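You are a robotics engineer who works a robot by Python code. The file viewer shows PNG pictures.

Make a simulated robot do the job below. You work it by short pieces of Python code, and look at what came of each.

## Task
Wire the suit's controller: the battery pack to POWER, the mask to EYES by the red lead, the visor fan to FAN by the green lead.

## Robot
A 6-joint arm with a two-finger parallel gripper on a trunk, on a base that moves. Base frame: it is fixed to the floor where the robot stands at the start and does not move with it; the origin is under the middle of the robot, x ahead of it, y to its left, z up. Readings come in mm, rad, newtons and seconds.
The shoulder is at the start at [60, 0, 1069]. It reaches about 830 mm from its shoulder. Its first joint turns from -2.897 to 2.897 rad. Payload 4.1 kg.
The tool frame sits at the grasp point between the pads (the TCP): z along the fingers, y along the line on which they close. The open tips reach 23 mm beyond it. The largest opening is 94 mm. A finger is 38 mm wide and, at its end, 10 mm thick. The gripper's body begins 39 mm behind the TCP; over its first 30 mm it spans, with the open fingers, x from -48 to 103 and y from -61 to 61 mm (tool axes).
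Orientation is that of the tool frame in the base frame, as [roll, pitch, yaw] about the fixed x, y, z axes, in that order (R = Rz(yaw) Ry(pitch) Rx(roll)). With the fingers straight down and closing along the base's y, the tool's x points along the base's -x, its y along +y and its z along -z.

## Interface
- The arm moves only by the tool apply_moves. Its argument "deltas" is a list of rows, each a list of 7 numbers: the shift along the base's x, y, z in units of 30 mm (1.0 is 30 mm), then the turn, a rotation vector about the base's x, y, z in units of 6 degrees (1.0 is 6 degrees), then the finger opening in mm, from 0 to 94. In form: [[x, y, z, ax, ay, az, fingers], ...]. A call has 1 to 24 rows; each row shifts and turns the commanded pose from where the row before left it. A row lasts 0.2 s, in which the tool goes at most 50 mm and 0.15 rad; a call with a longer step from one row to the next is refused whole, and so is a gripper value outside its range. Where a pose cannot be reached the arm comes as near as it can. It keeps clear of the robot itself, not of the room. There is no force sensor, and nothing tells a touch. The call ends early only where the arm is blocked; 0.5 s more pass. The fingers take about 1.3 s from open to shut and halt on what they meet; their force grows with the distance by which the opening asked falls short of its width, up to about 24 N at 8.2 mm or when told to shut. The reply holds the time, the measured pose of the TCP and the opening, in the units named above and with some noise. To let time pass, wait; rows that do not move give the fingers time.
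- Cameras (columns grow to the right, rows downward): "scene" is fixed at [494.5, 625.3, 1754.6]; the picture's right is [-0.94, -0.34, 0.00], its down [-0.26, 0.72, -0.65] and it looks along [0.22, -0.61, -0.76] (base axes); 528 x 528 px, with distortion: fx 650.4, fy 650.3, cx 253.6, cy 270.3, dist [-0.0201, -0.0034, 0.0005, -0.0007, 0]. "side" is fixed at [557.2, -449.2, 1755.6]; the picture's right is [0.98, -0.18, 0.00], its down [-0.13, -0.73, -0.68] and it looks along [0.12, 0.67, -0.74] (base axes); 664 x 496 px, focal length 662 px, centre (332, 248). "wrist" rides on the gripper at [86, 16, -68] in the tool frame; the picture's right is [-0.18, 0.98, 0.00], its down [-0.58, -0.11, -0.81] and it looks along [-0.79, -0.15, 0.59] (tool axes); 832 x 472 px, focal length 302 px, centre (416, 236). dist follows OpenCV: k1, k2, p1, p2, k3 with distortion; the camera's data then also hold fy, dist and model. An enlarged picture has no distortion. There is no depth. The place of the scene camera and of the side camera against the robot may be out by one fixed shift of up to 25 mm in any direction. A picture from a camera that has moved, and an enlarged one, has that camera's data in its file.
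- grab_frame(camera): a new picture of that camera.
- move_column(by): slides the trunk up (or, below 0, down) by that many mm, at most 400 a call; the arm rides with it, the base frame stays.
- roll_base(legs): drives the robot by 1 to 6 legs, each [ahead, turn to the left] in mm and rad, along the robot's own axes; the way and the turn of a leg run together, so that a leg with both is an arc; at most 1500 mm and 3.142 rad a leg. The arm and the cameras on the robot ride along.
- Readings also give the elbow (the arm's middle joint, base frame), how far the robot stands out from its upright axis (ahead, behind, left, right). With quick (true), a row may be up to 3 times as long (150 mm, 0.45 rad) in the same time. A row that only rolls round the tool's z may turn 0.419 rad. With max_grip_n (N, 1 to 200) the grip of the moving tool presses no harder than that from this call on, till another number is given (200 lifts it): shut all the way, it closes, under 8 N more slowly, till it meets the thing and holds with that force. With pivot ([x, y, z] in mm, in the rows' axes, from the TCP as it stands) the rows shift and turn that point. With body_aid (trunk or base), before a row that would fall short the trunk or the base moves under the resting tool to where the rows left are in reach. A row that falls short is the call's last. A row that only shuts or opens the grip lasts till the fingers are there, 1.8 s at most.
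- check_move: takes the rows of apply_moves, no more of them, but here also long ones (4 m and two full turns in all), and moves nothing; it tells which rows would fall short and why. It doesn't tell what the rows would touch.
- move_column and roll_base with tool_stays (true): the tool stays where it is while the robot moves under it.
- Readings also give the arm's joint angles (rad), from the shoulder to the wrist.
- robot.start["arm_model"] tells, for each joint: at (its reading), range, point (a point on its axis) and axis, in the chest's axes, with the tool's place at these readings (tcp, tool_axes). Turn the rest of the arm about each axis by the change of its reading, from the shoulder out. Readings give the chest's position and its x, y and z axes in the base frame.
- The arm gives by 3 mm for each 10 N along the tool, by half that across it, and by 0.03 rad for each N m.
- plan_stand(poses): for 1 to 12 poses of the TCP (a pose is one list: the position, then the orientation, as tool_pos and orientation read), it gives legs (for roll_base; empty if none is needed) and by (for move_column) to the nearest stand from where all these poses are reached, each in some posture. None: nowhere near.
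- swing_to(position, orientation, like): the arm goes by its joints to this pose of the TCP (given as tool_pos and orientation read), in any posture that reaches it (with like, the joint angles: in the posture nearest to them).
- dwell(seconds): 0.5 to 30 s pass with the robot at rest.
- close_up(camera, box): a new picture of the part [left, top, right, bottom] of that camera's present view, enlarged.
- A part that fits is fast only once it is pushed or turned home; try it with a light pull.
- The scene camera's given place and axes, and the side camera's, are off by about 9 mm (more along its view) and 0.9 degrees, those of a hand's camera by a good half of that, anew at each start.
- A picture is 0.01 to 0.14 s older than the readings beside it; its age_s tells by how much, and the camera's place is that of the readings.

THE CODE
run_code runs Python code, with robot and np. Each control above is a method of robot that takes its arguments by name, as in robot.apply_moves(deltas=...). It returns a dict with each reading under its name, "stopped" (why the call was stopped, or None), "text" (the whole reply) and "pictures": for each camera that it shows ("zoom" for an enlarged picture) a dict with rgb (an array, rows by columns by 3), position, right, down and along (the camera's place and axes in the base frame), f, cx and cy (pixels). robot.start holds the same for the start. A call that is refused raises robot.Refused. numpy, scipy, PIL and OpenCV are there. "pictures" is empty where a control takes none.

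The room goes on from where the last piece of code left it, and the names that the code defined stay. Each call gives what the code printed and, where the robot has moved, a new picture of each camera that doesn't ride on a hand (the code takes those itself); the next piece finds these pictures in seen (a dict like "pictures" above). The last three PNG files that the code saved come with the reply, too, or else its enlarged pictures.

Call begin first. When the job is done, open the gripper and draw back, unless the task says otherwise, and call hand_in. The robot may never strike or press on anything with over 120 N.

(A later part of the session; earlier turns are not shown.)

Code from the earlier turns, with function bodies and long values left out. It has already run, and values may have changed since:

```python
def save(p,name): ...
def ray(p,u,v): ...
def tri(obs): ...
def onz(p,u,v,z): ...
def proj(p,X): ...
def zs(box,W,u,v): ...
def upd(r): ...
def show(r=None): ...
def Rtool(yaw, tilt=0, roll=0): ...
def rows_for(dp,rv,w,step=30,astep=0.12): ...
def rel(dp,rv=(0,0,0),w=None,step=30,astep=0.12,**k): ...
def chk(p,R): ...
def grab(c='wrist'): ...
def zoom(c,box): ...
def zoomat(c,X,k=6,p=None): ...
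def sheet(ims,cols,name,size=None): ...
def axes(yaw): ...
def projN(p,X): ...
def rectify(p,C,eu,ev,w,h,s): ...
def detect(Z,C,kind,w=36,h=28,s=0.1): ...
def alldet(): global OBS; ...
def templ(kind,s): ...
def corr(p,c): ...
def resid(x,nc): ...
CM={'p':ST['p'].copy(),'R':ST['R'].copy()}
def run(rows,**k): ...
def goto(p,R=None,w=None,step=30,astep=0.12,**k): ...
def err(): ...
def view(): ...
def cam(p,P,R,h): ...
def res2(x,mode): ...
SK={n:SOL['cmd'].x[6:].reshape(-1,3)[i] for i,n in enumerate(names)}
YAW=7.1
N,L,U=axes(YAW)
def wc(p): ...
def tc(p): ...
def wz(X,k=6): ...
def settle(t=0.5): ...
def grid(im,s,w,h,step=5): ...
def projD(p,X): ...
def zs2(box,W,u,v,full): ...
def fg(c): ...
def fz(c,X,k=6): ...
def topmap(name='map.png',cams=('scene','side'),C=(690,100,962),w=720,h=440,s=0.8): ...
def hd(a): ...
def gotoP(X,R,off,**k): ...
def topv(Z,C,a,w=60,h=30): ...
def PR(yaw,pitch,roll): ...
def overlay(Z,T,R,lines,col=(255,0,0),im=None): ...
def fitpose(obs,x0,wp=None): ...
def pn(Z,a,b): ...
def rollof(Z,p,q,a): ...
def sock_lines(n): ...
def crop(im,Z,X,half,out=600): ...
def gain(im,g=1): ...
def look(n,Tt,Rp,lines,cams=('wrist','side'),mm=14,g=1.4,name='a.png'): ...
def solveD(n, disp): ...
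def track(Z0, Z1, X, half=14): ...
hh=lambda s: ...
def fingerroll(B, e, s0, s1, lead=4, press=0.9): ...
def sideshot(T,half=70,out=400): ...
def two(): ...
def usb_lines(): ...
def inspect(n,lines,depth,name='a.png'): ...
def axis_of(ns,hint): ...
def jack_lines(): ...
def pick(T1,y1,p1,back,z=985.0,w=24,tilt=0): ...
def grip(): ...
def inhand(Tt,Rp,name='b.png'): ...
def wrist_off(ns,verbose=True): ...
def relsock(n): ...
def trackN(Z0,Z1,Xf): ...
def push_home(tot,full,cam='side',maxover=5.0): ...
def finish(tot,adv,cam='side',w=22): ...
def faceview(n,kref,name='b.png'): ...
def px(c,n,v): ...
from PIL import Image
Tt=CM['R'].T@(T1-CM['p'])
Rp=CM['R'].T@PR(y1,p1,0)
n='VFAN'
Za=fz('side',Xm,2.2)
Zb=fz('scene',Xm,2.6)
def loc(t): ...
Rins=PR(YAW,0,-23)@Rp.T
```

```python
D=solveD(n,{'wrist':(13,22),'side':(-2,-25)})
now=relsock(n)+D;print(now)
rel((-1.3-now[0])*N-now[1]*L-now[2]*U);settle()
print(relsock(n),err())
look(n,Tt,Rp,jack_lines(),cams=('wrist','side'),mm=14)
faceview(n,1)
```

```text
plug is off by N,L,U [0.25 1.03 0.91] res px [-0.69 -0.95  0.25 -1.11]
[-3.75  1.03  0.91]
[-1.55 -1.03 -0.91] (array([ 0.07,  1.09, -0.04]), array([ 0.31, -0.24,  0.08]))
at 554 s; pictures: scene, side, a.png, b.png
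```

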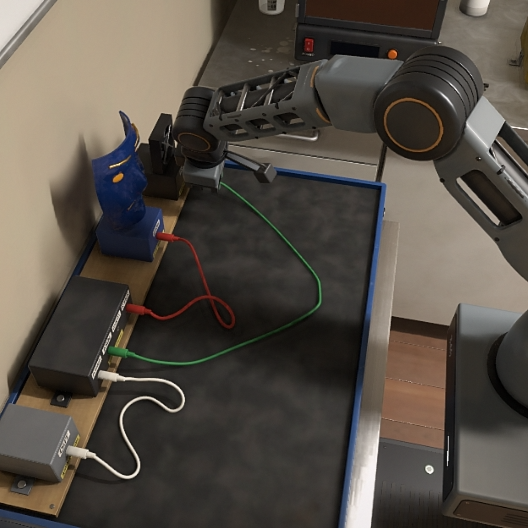

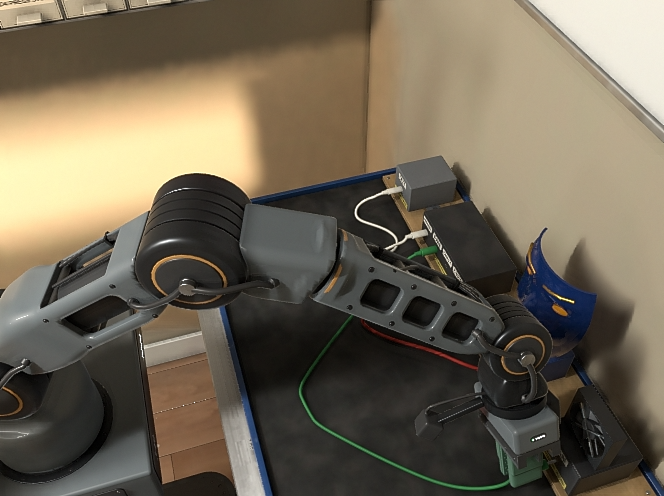

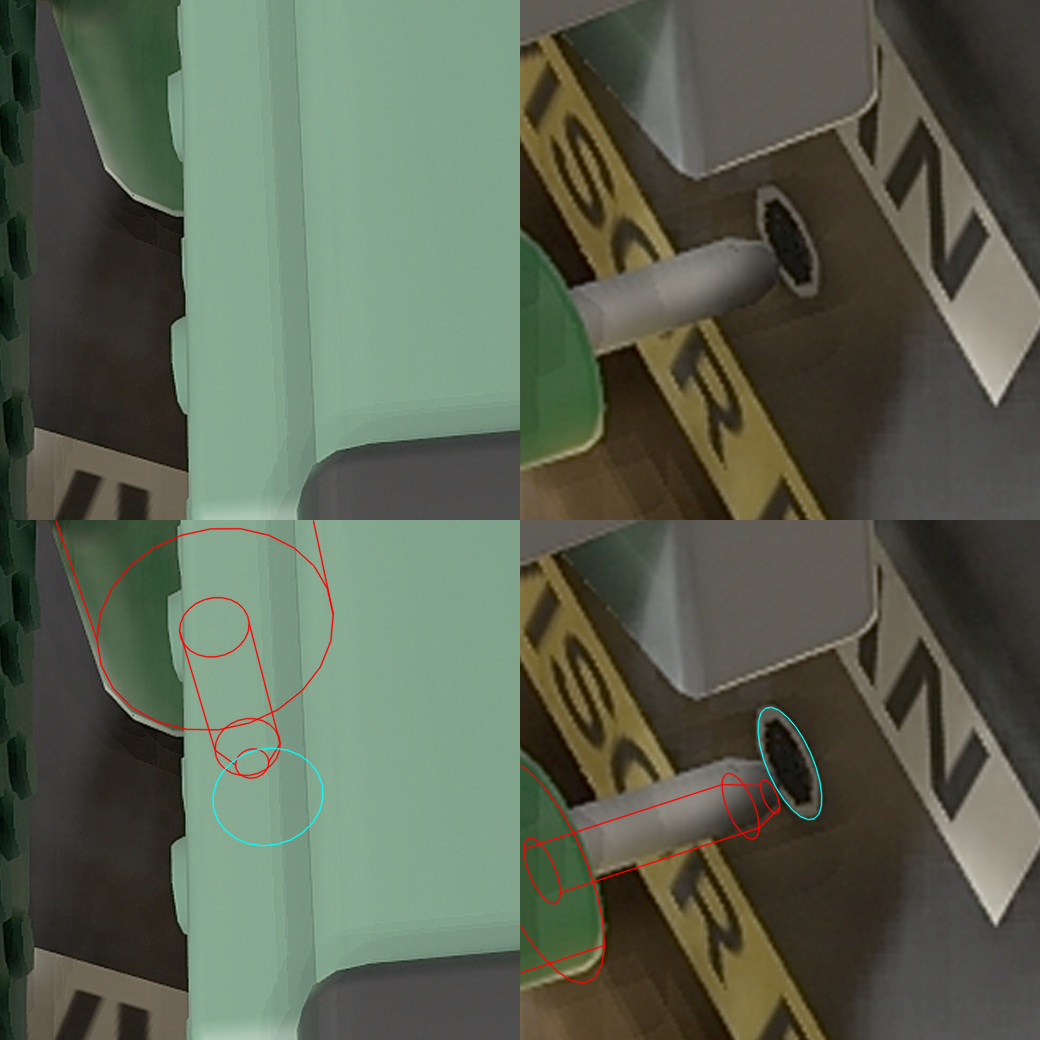

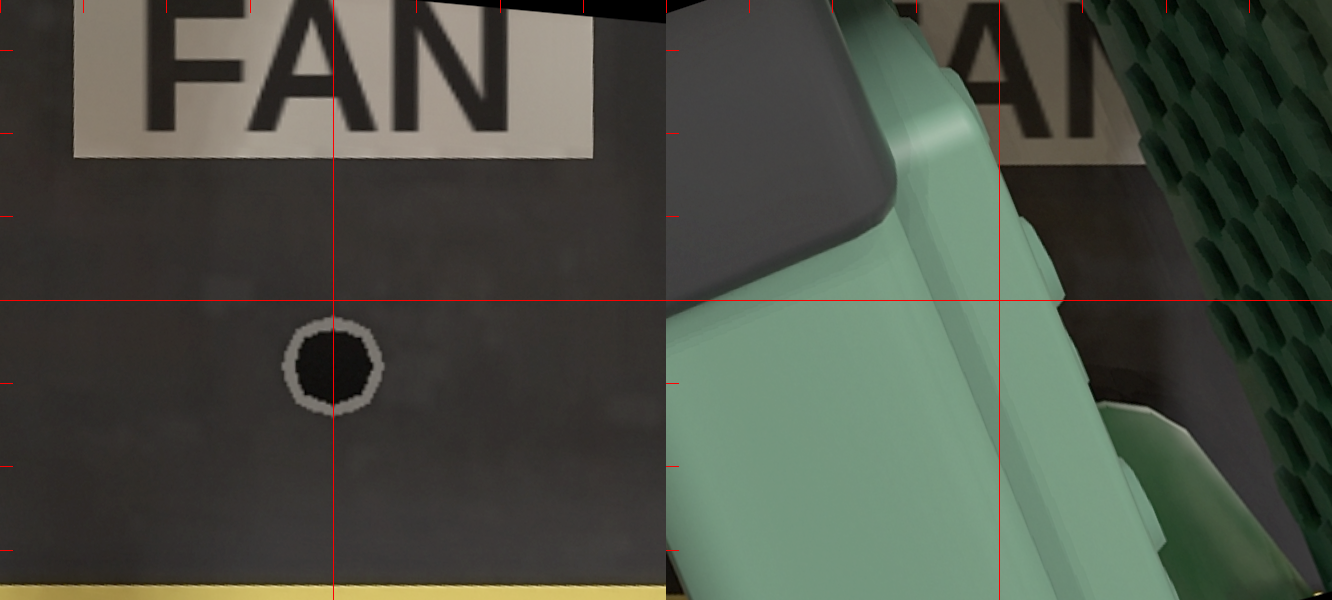

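```python
D=solveD(n,{'wrist':(7,15),'side':(2,-15)})
now=relsock(n)+D;print(now)
rel(-now[1]*L-now[2]*U);settle()
Xf=CM['p']+CM['R']@np.array([19,-15,18]);Xc=SK[n]-30*N;Z0=fz('side',Xc);tot=0
for k in range(2):
    rel(3*N);tot+=3
settle()
Z1=fz('side',Xc);print(tot,trackN(Z0,Z1,Xf))
look(n,Tt,Rp,jack_lines(),cams=('wrist','side'),mm=14)
Image.fromarray(fz('side',SK[n]+[-10,30,70],3)['rgb'].astype(np.uint8)).save('b.png')
Image.fromarray(fz('scene',SK[n]+[-10,30,90],3.2)['rgb'].astype(np.uint8)).save('c.png')
```

```text
plug is off by N,L,U [0.3  0.56 0.58] res px [-0.47 -0.64  0.17 -0.75]
[-1.25 -0.47 -0.33]
6 (5.71, -0.17, 0.99)
at 557 s; pictures: scene, side, a.png, b.png, c.png
```

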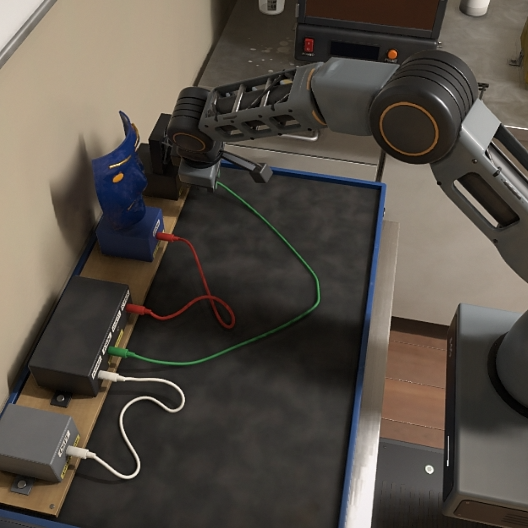

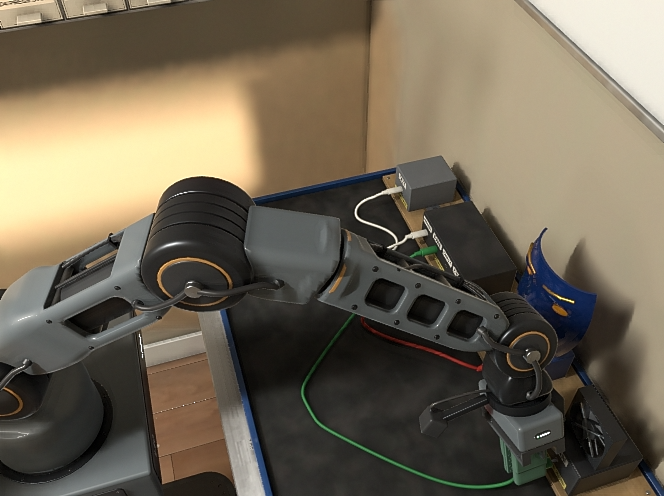

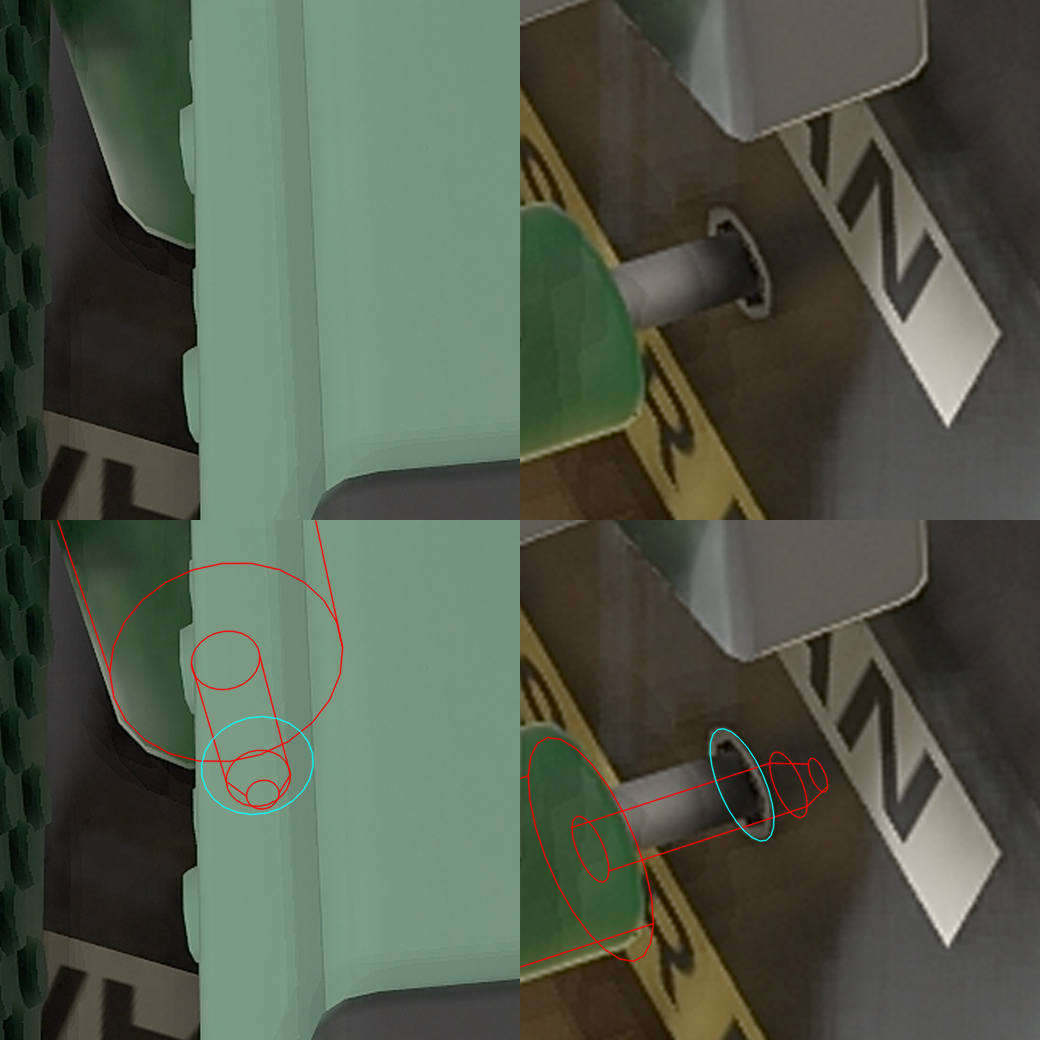

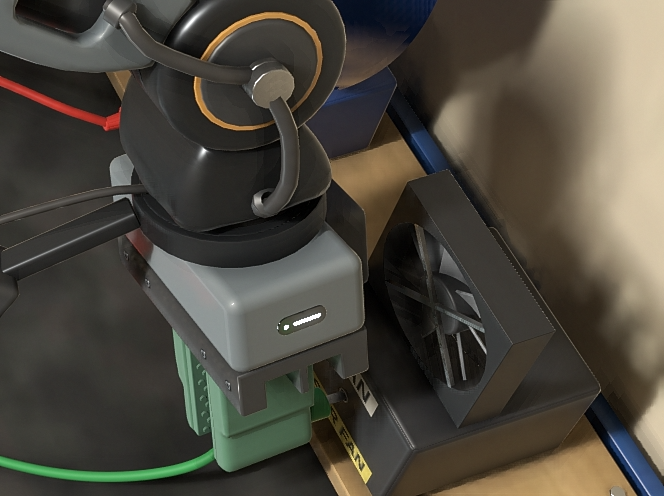

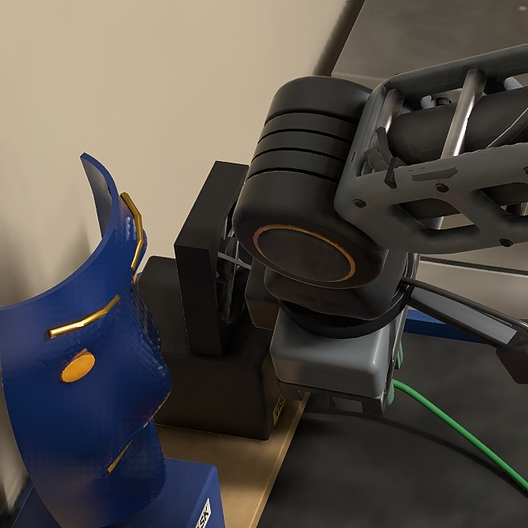

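```python
tot,adv=push_home(tot,15.1)
print(tot,adv)
look(n,Tt,Rp,jack_lines(),cams=('wrist','side'),mm=20)
Image.fromarray(fz('side',SK[n]+[-10,30,70],3)['rgb'].astype(np.uint8)).save('b.png')
```

```text
9 (8.56, -0.15, 0.99) [-0.7  -0.09 -0.37] 10.6
12 (10.14, -0.26, 0.99) [-1.48  0.24 -0.37] 10.6
15 (13.08, -0.28, 0.99) [-1.16  0.37  0.03] 10.6
16.3 (14.44, -0.23, 1.0) [-1.05  1.1   0.23] 10.6
17.6 (15.41, -0.38, 0.99) [-2.24  0.84  1.03] 10.6
18.9 (15.54, -0.34, 0.99) [-3.43  0.58  1.13] 10.6
20.2 (15.59, -0.36, 0.99) [-4.72  0.42  1.23] 10.6
21.5 (15.64, -0.44, 0.99) [-5.91  0.26  1.23] 10.6
21.500000000000004 15.64
at 567 s; pictures: scene, side, a.png, b.png
```

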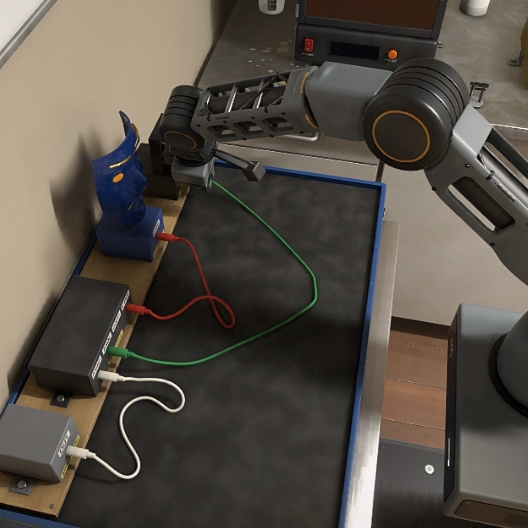

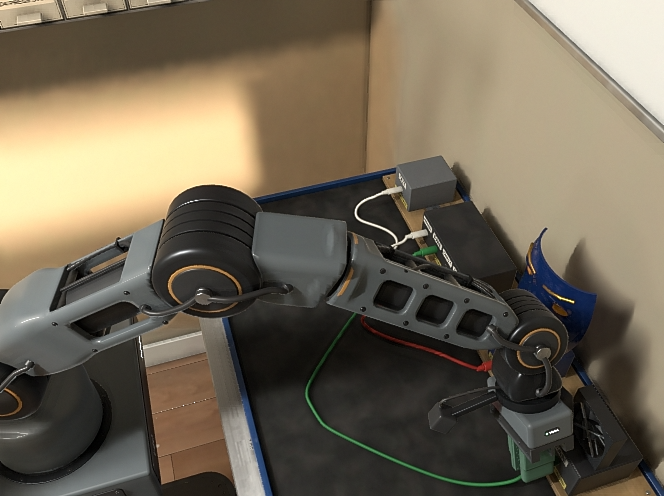

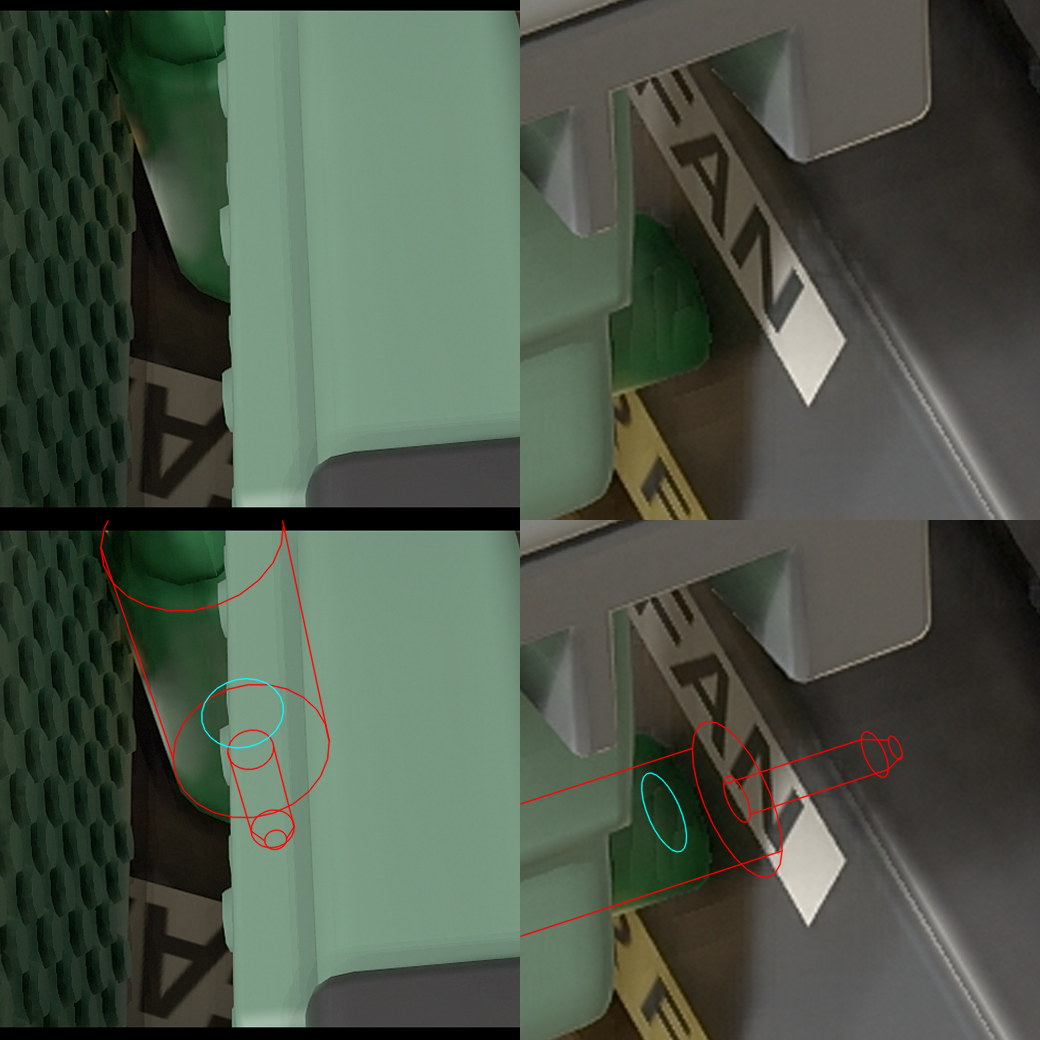

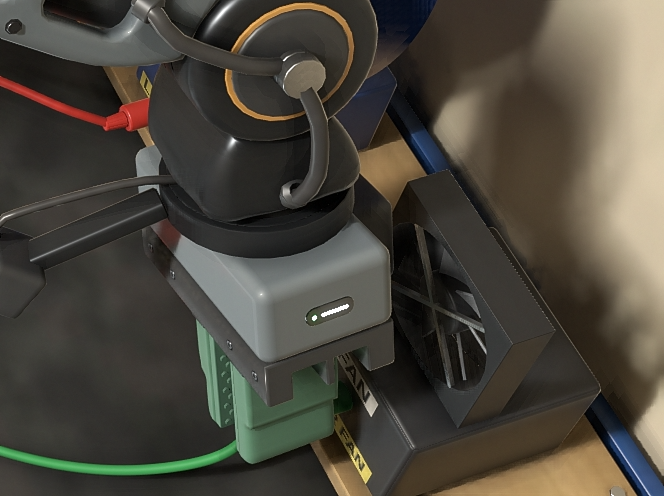

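```python
finish(tot,adv)
rel(-5*N); rel(-CM['R'][:,2]*22-4*N); rel(-CM['R'][:,2]*15-30*N)
goto(CM['p']+np.array([-60,0,70]),CM['R'])
goto([520,-60,1180],Rtool(-20));settle();show()
inspect(n,jack_lines(),13.8); topmap()
```

```text
-5.9 (15.43, -0.31, 0.99) [-0.29  0.99  0.83]
-1.3 (15.4, -0.01, 0.99) [0.9  1.05 0.73]
4.3 (15.51, -0.28, 0.99) [-3.17  0.62  1.03]
-2.7 (15.49, -0.18, 0.99) [-0.59  0.95  0.93]
t 574.0 pos [834.4, -129.7, 1014.7] ori [-2.737, 0.063, -2.996] w 21.7 q [0.311, 0.864, 0.0, 1.201, -0.452, 0.93, -0.077] stopped None
t 580.1 pos [522.4, -58.6, 1179.6] ori [-3.141, -0.002, 2.796] w 21.7 q [0.49, -0.23, 0.0, 2.161, 0.0, 1.213, -0.023] stopped None
at 580 s; pictures: scene, side, a.png, map.png
```

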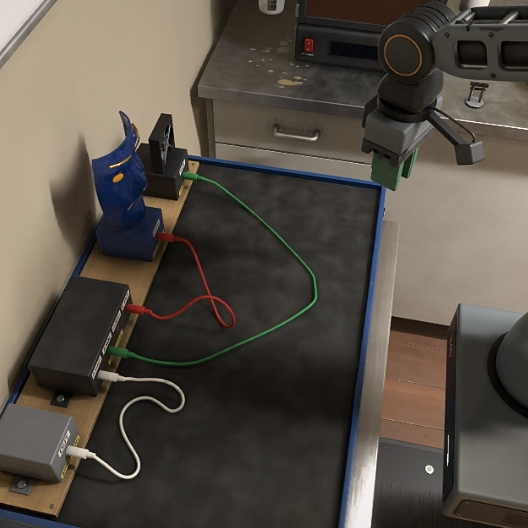

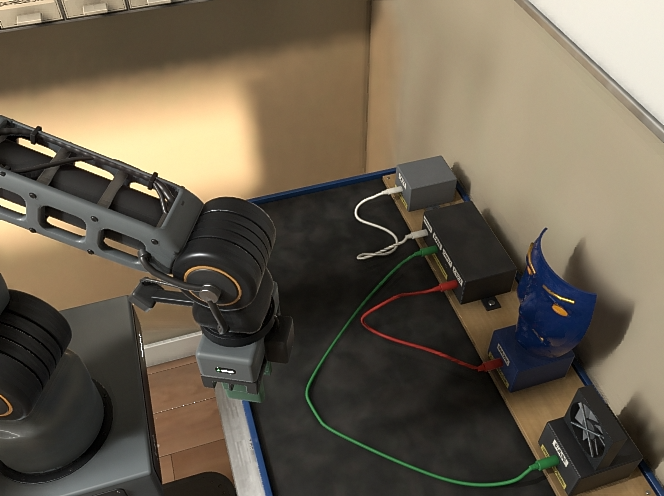

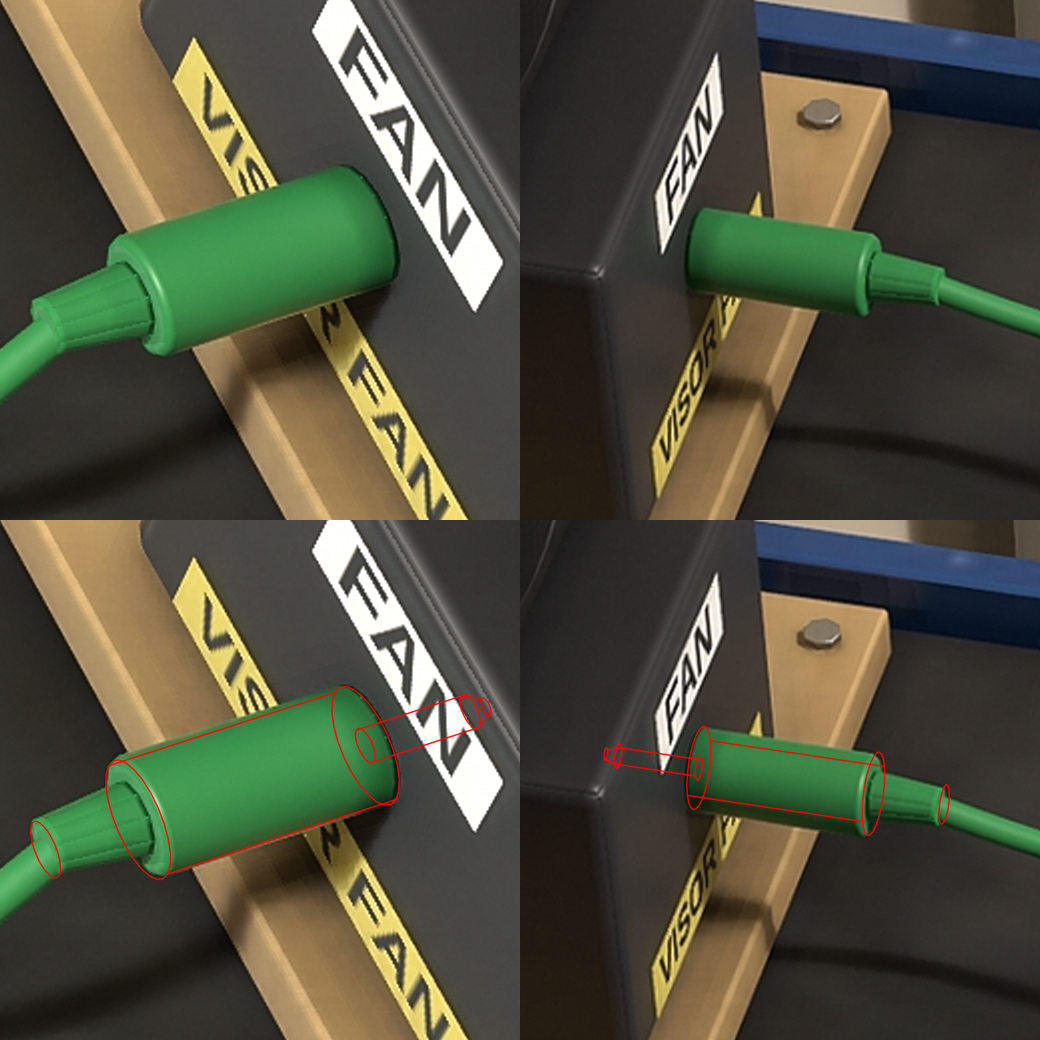

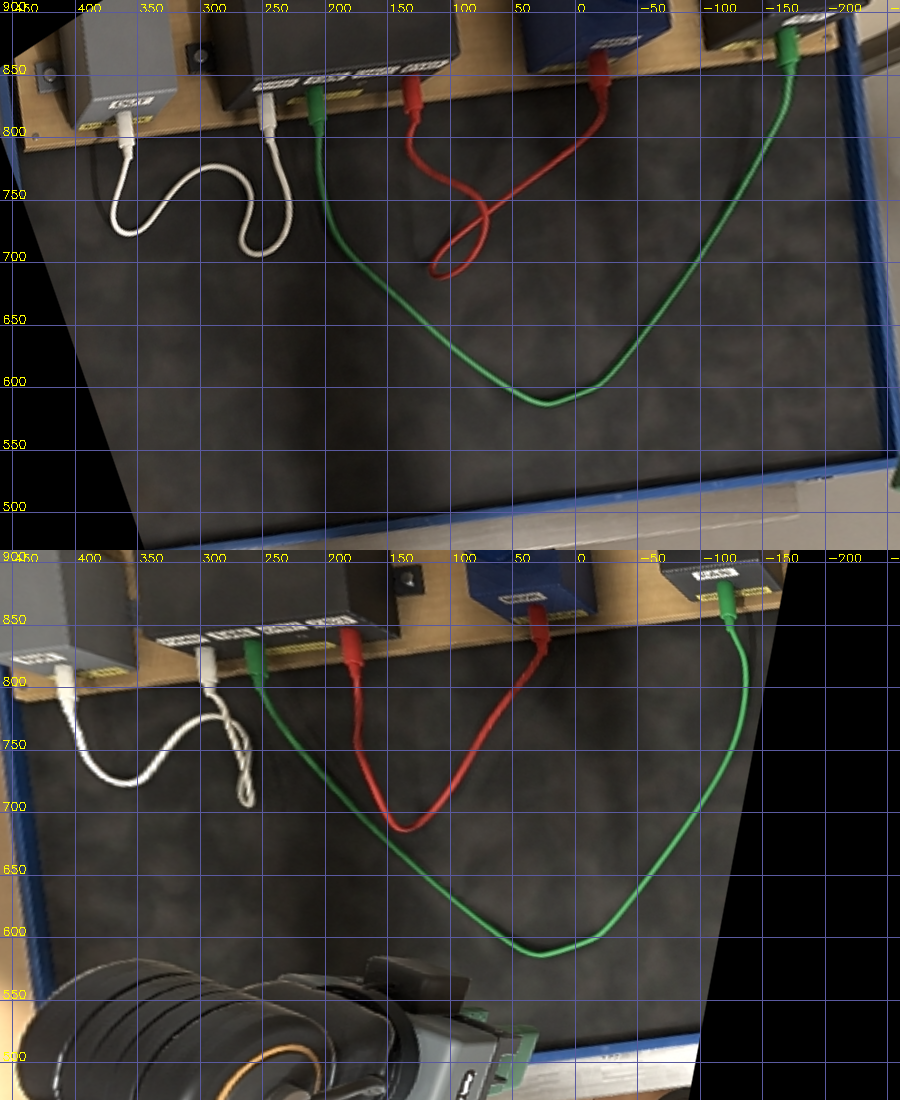

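```python
rel([0,0,0],w=90)
robot.dwell(seconds=4);show()
def tile(cam,nm):
    Z=fz(cam,SK[nm]-12*N,6);a=Z['rgb'].astype(np.uint8);h,w_=a.shape[:2];s=200
    return np.asarray(Image.fromarray(a[h//2-s:h//2+s,w_//2-s:w_//2+s]).resize((440,440),Image.LANCZOS))
for cam,fn in (('side','a.png'),('scene','b.png')):
    ts=[tile(cam,nm) for nm in ('OUT','POWER','FAN','EYES','MASK','VFAN')]
    Image.fromarray(np.vstack([np.hstack(ts[:3]),np.hstack(ts[3:])])).save(fn)
st=robot.start['pictures']
Image.fromarray(np.hstack([st['scene']['rgb'][:496],st['side']['rgb']]).astype(np.uint8)).save('c.png')
```

```text
t 581.5 pos [522.5, -58.5, 1179.4] ori [3.14, -0.003, 2.788] w 89.5 q [0.49, -0.23, 0.0, 2.162, 0.0, 1.211, -0.016] stopped None
at 586 s; pictures: scene, side, a.png, b.png, c.png
```

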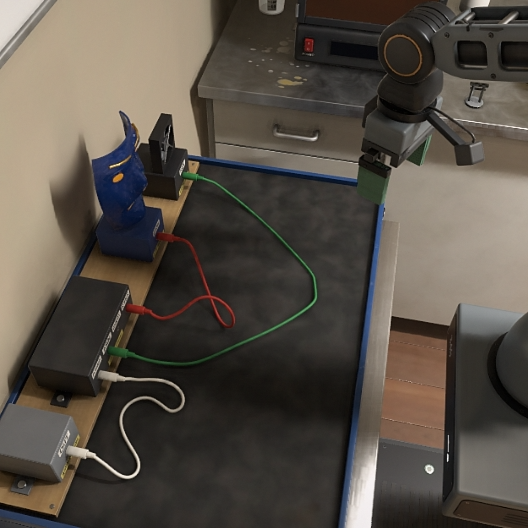

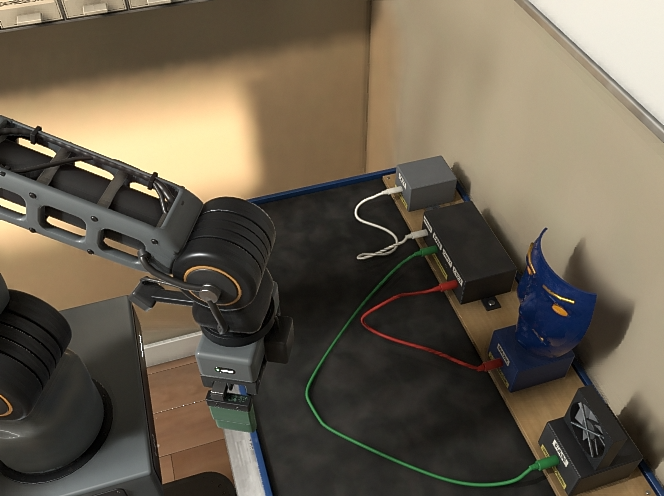

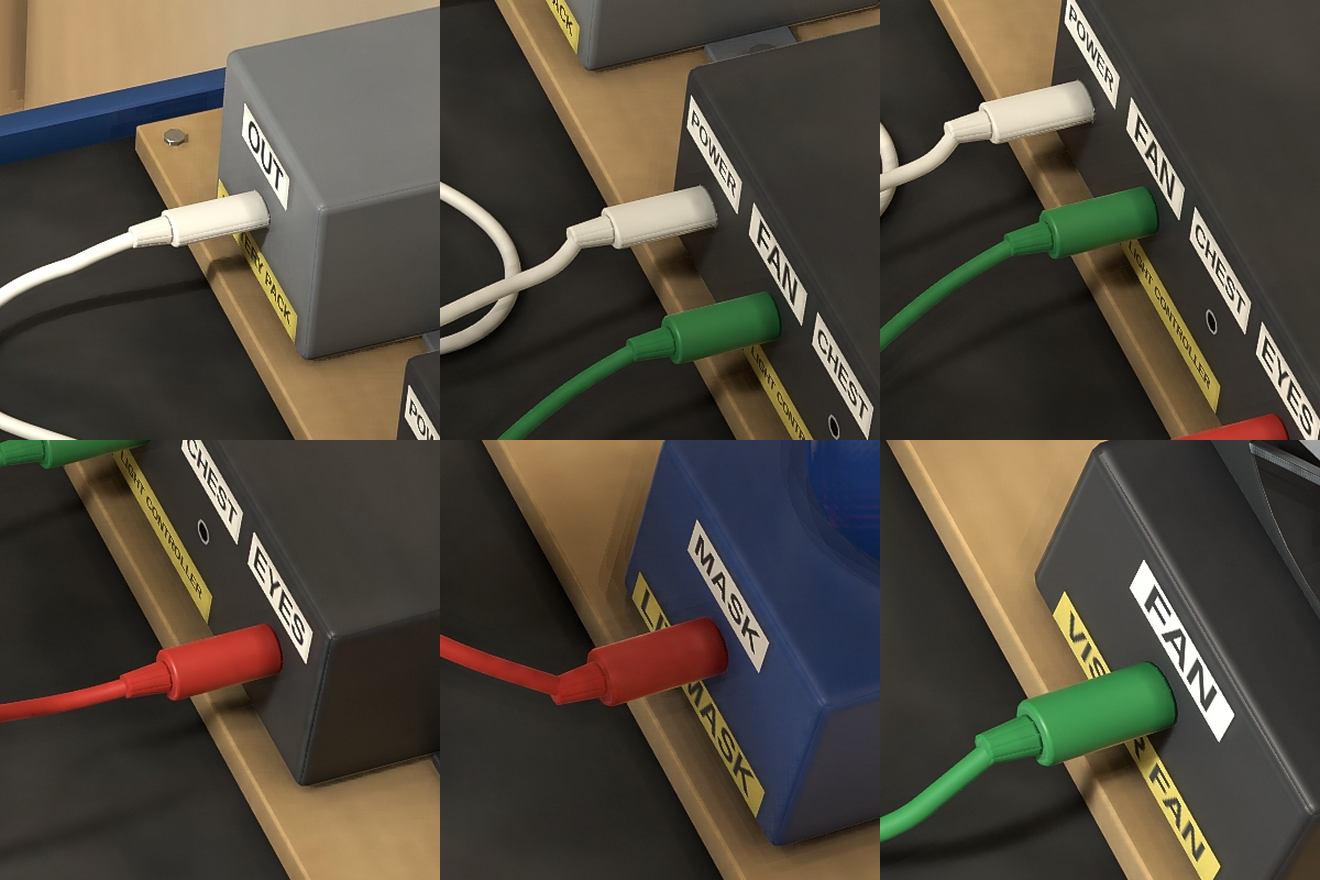

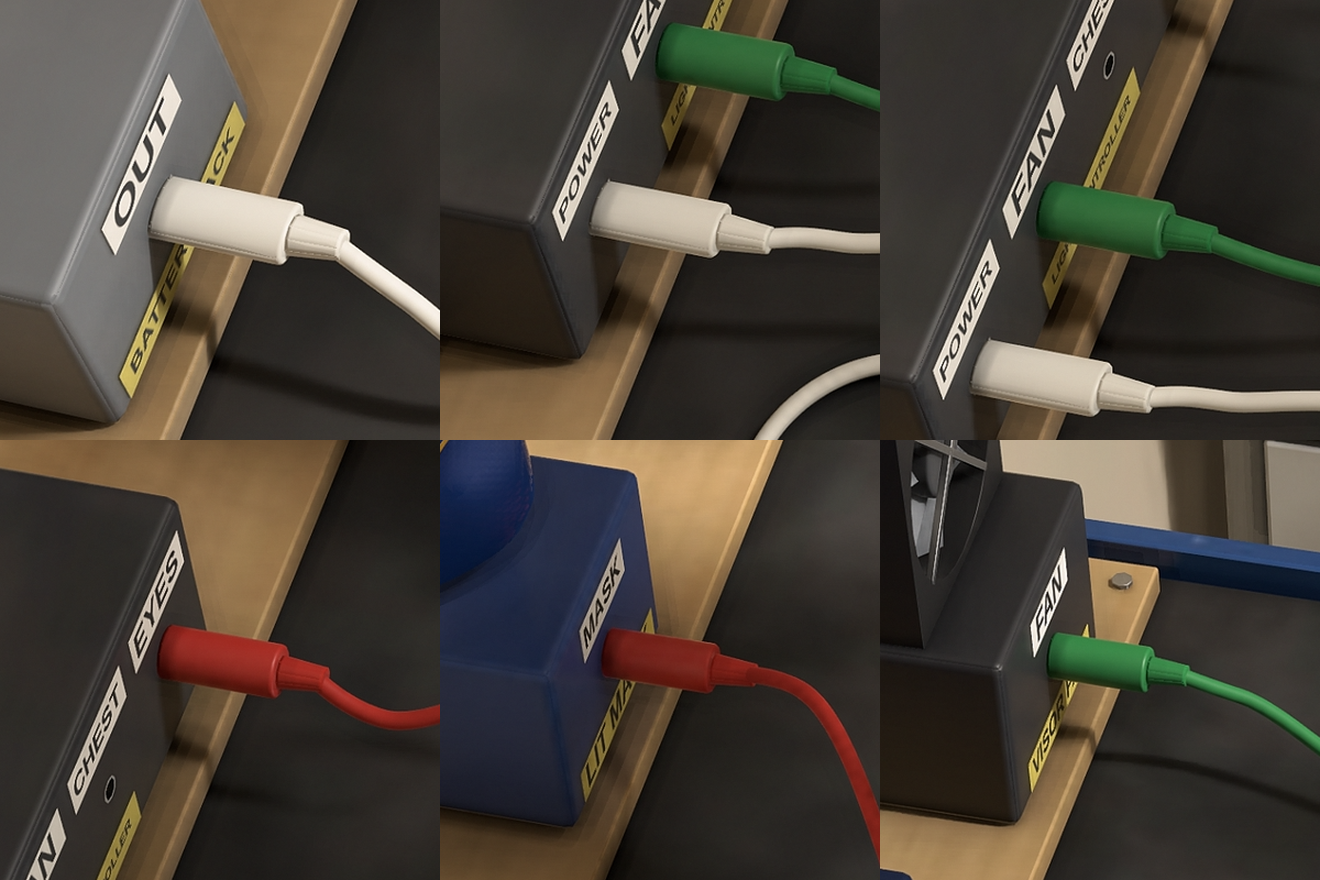

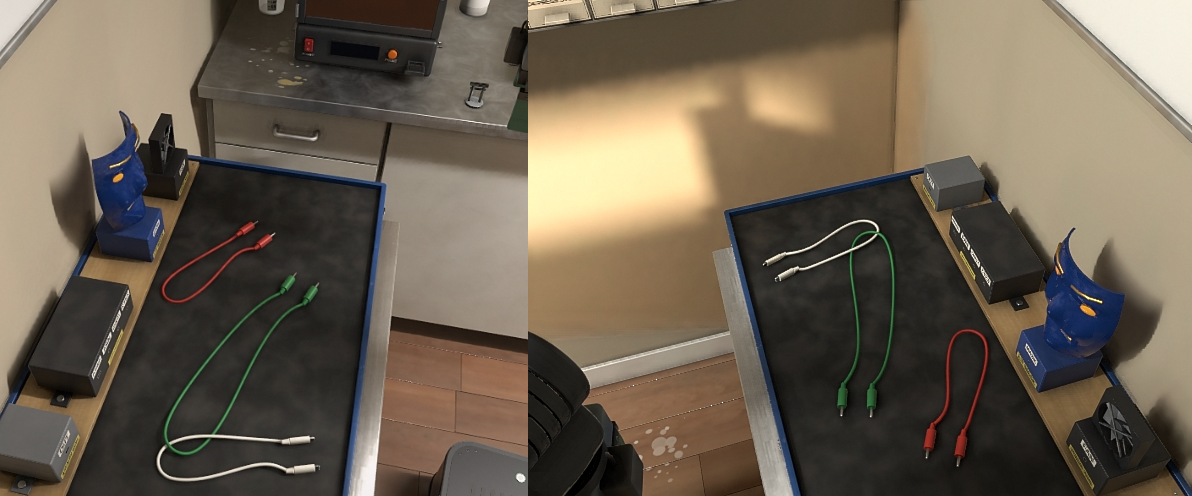

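Request:
hand_in()

```text
Handed in.
```

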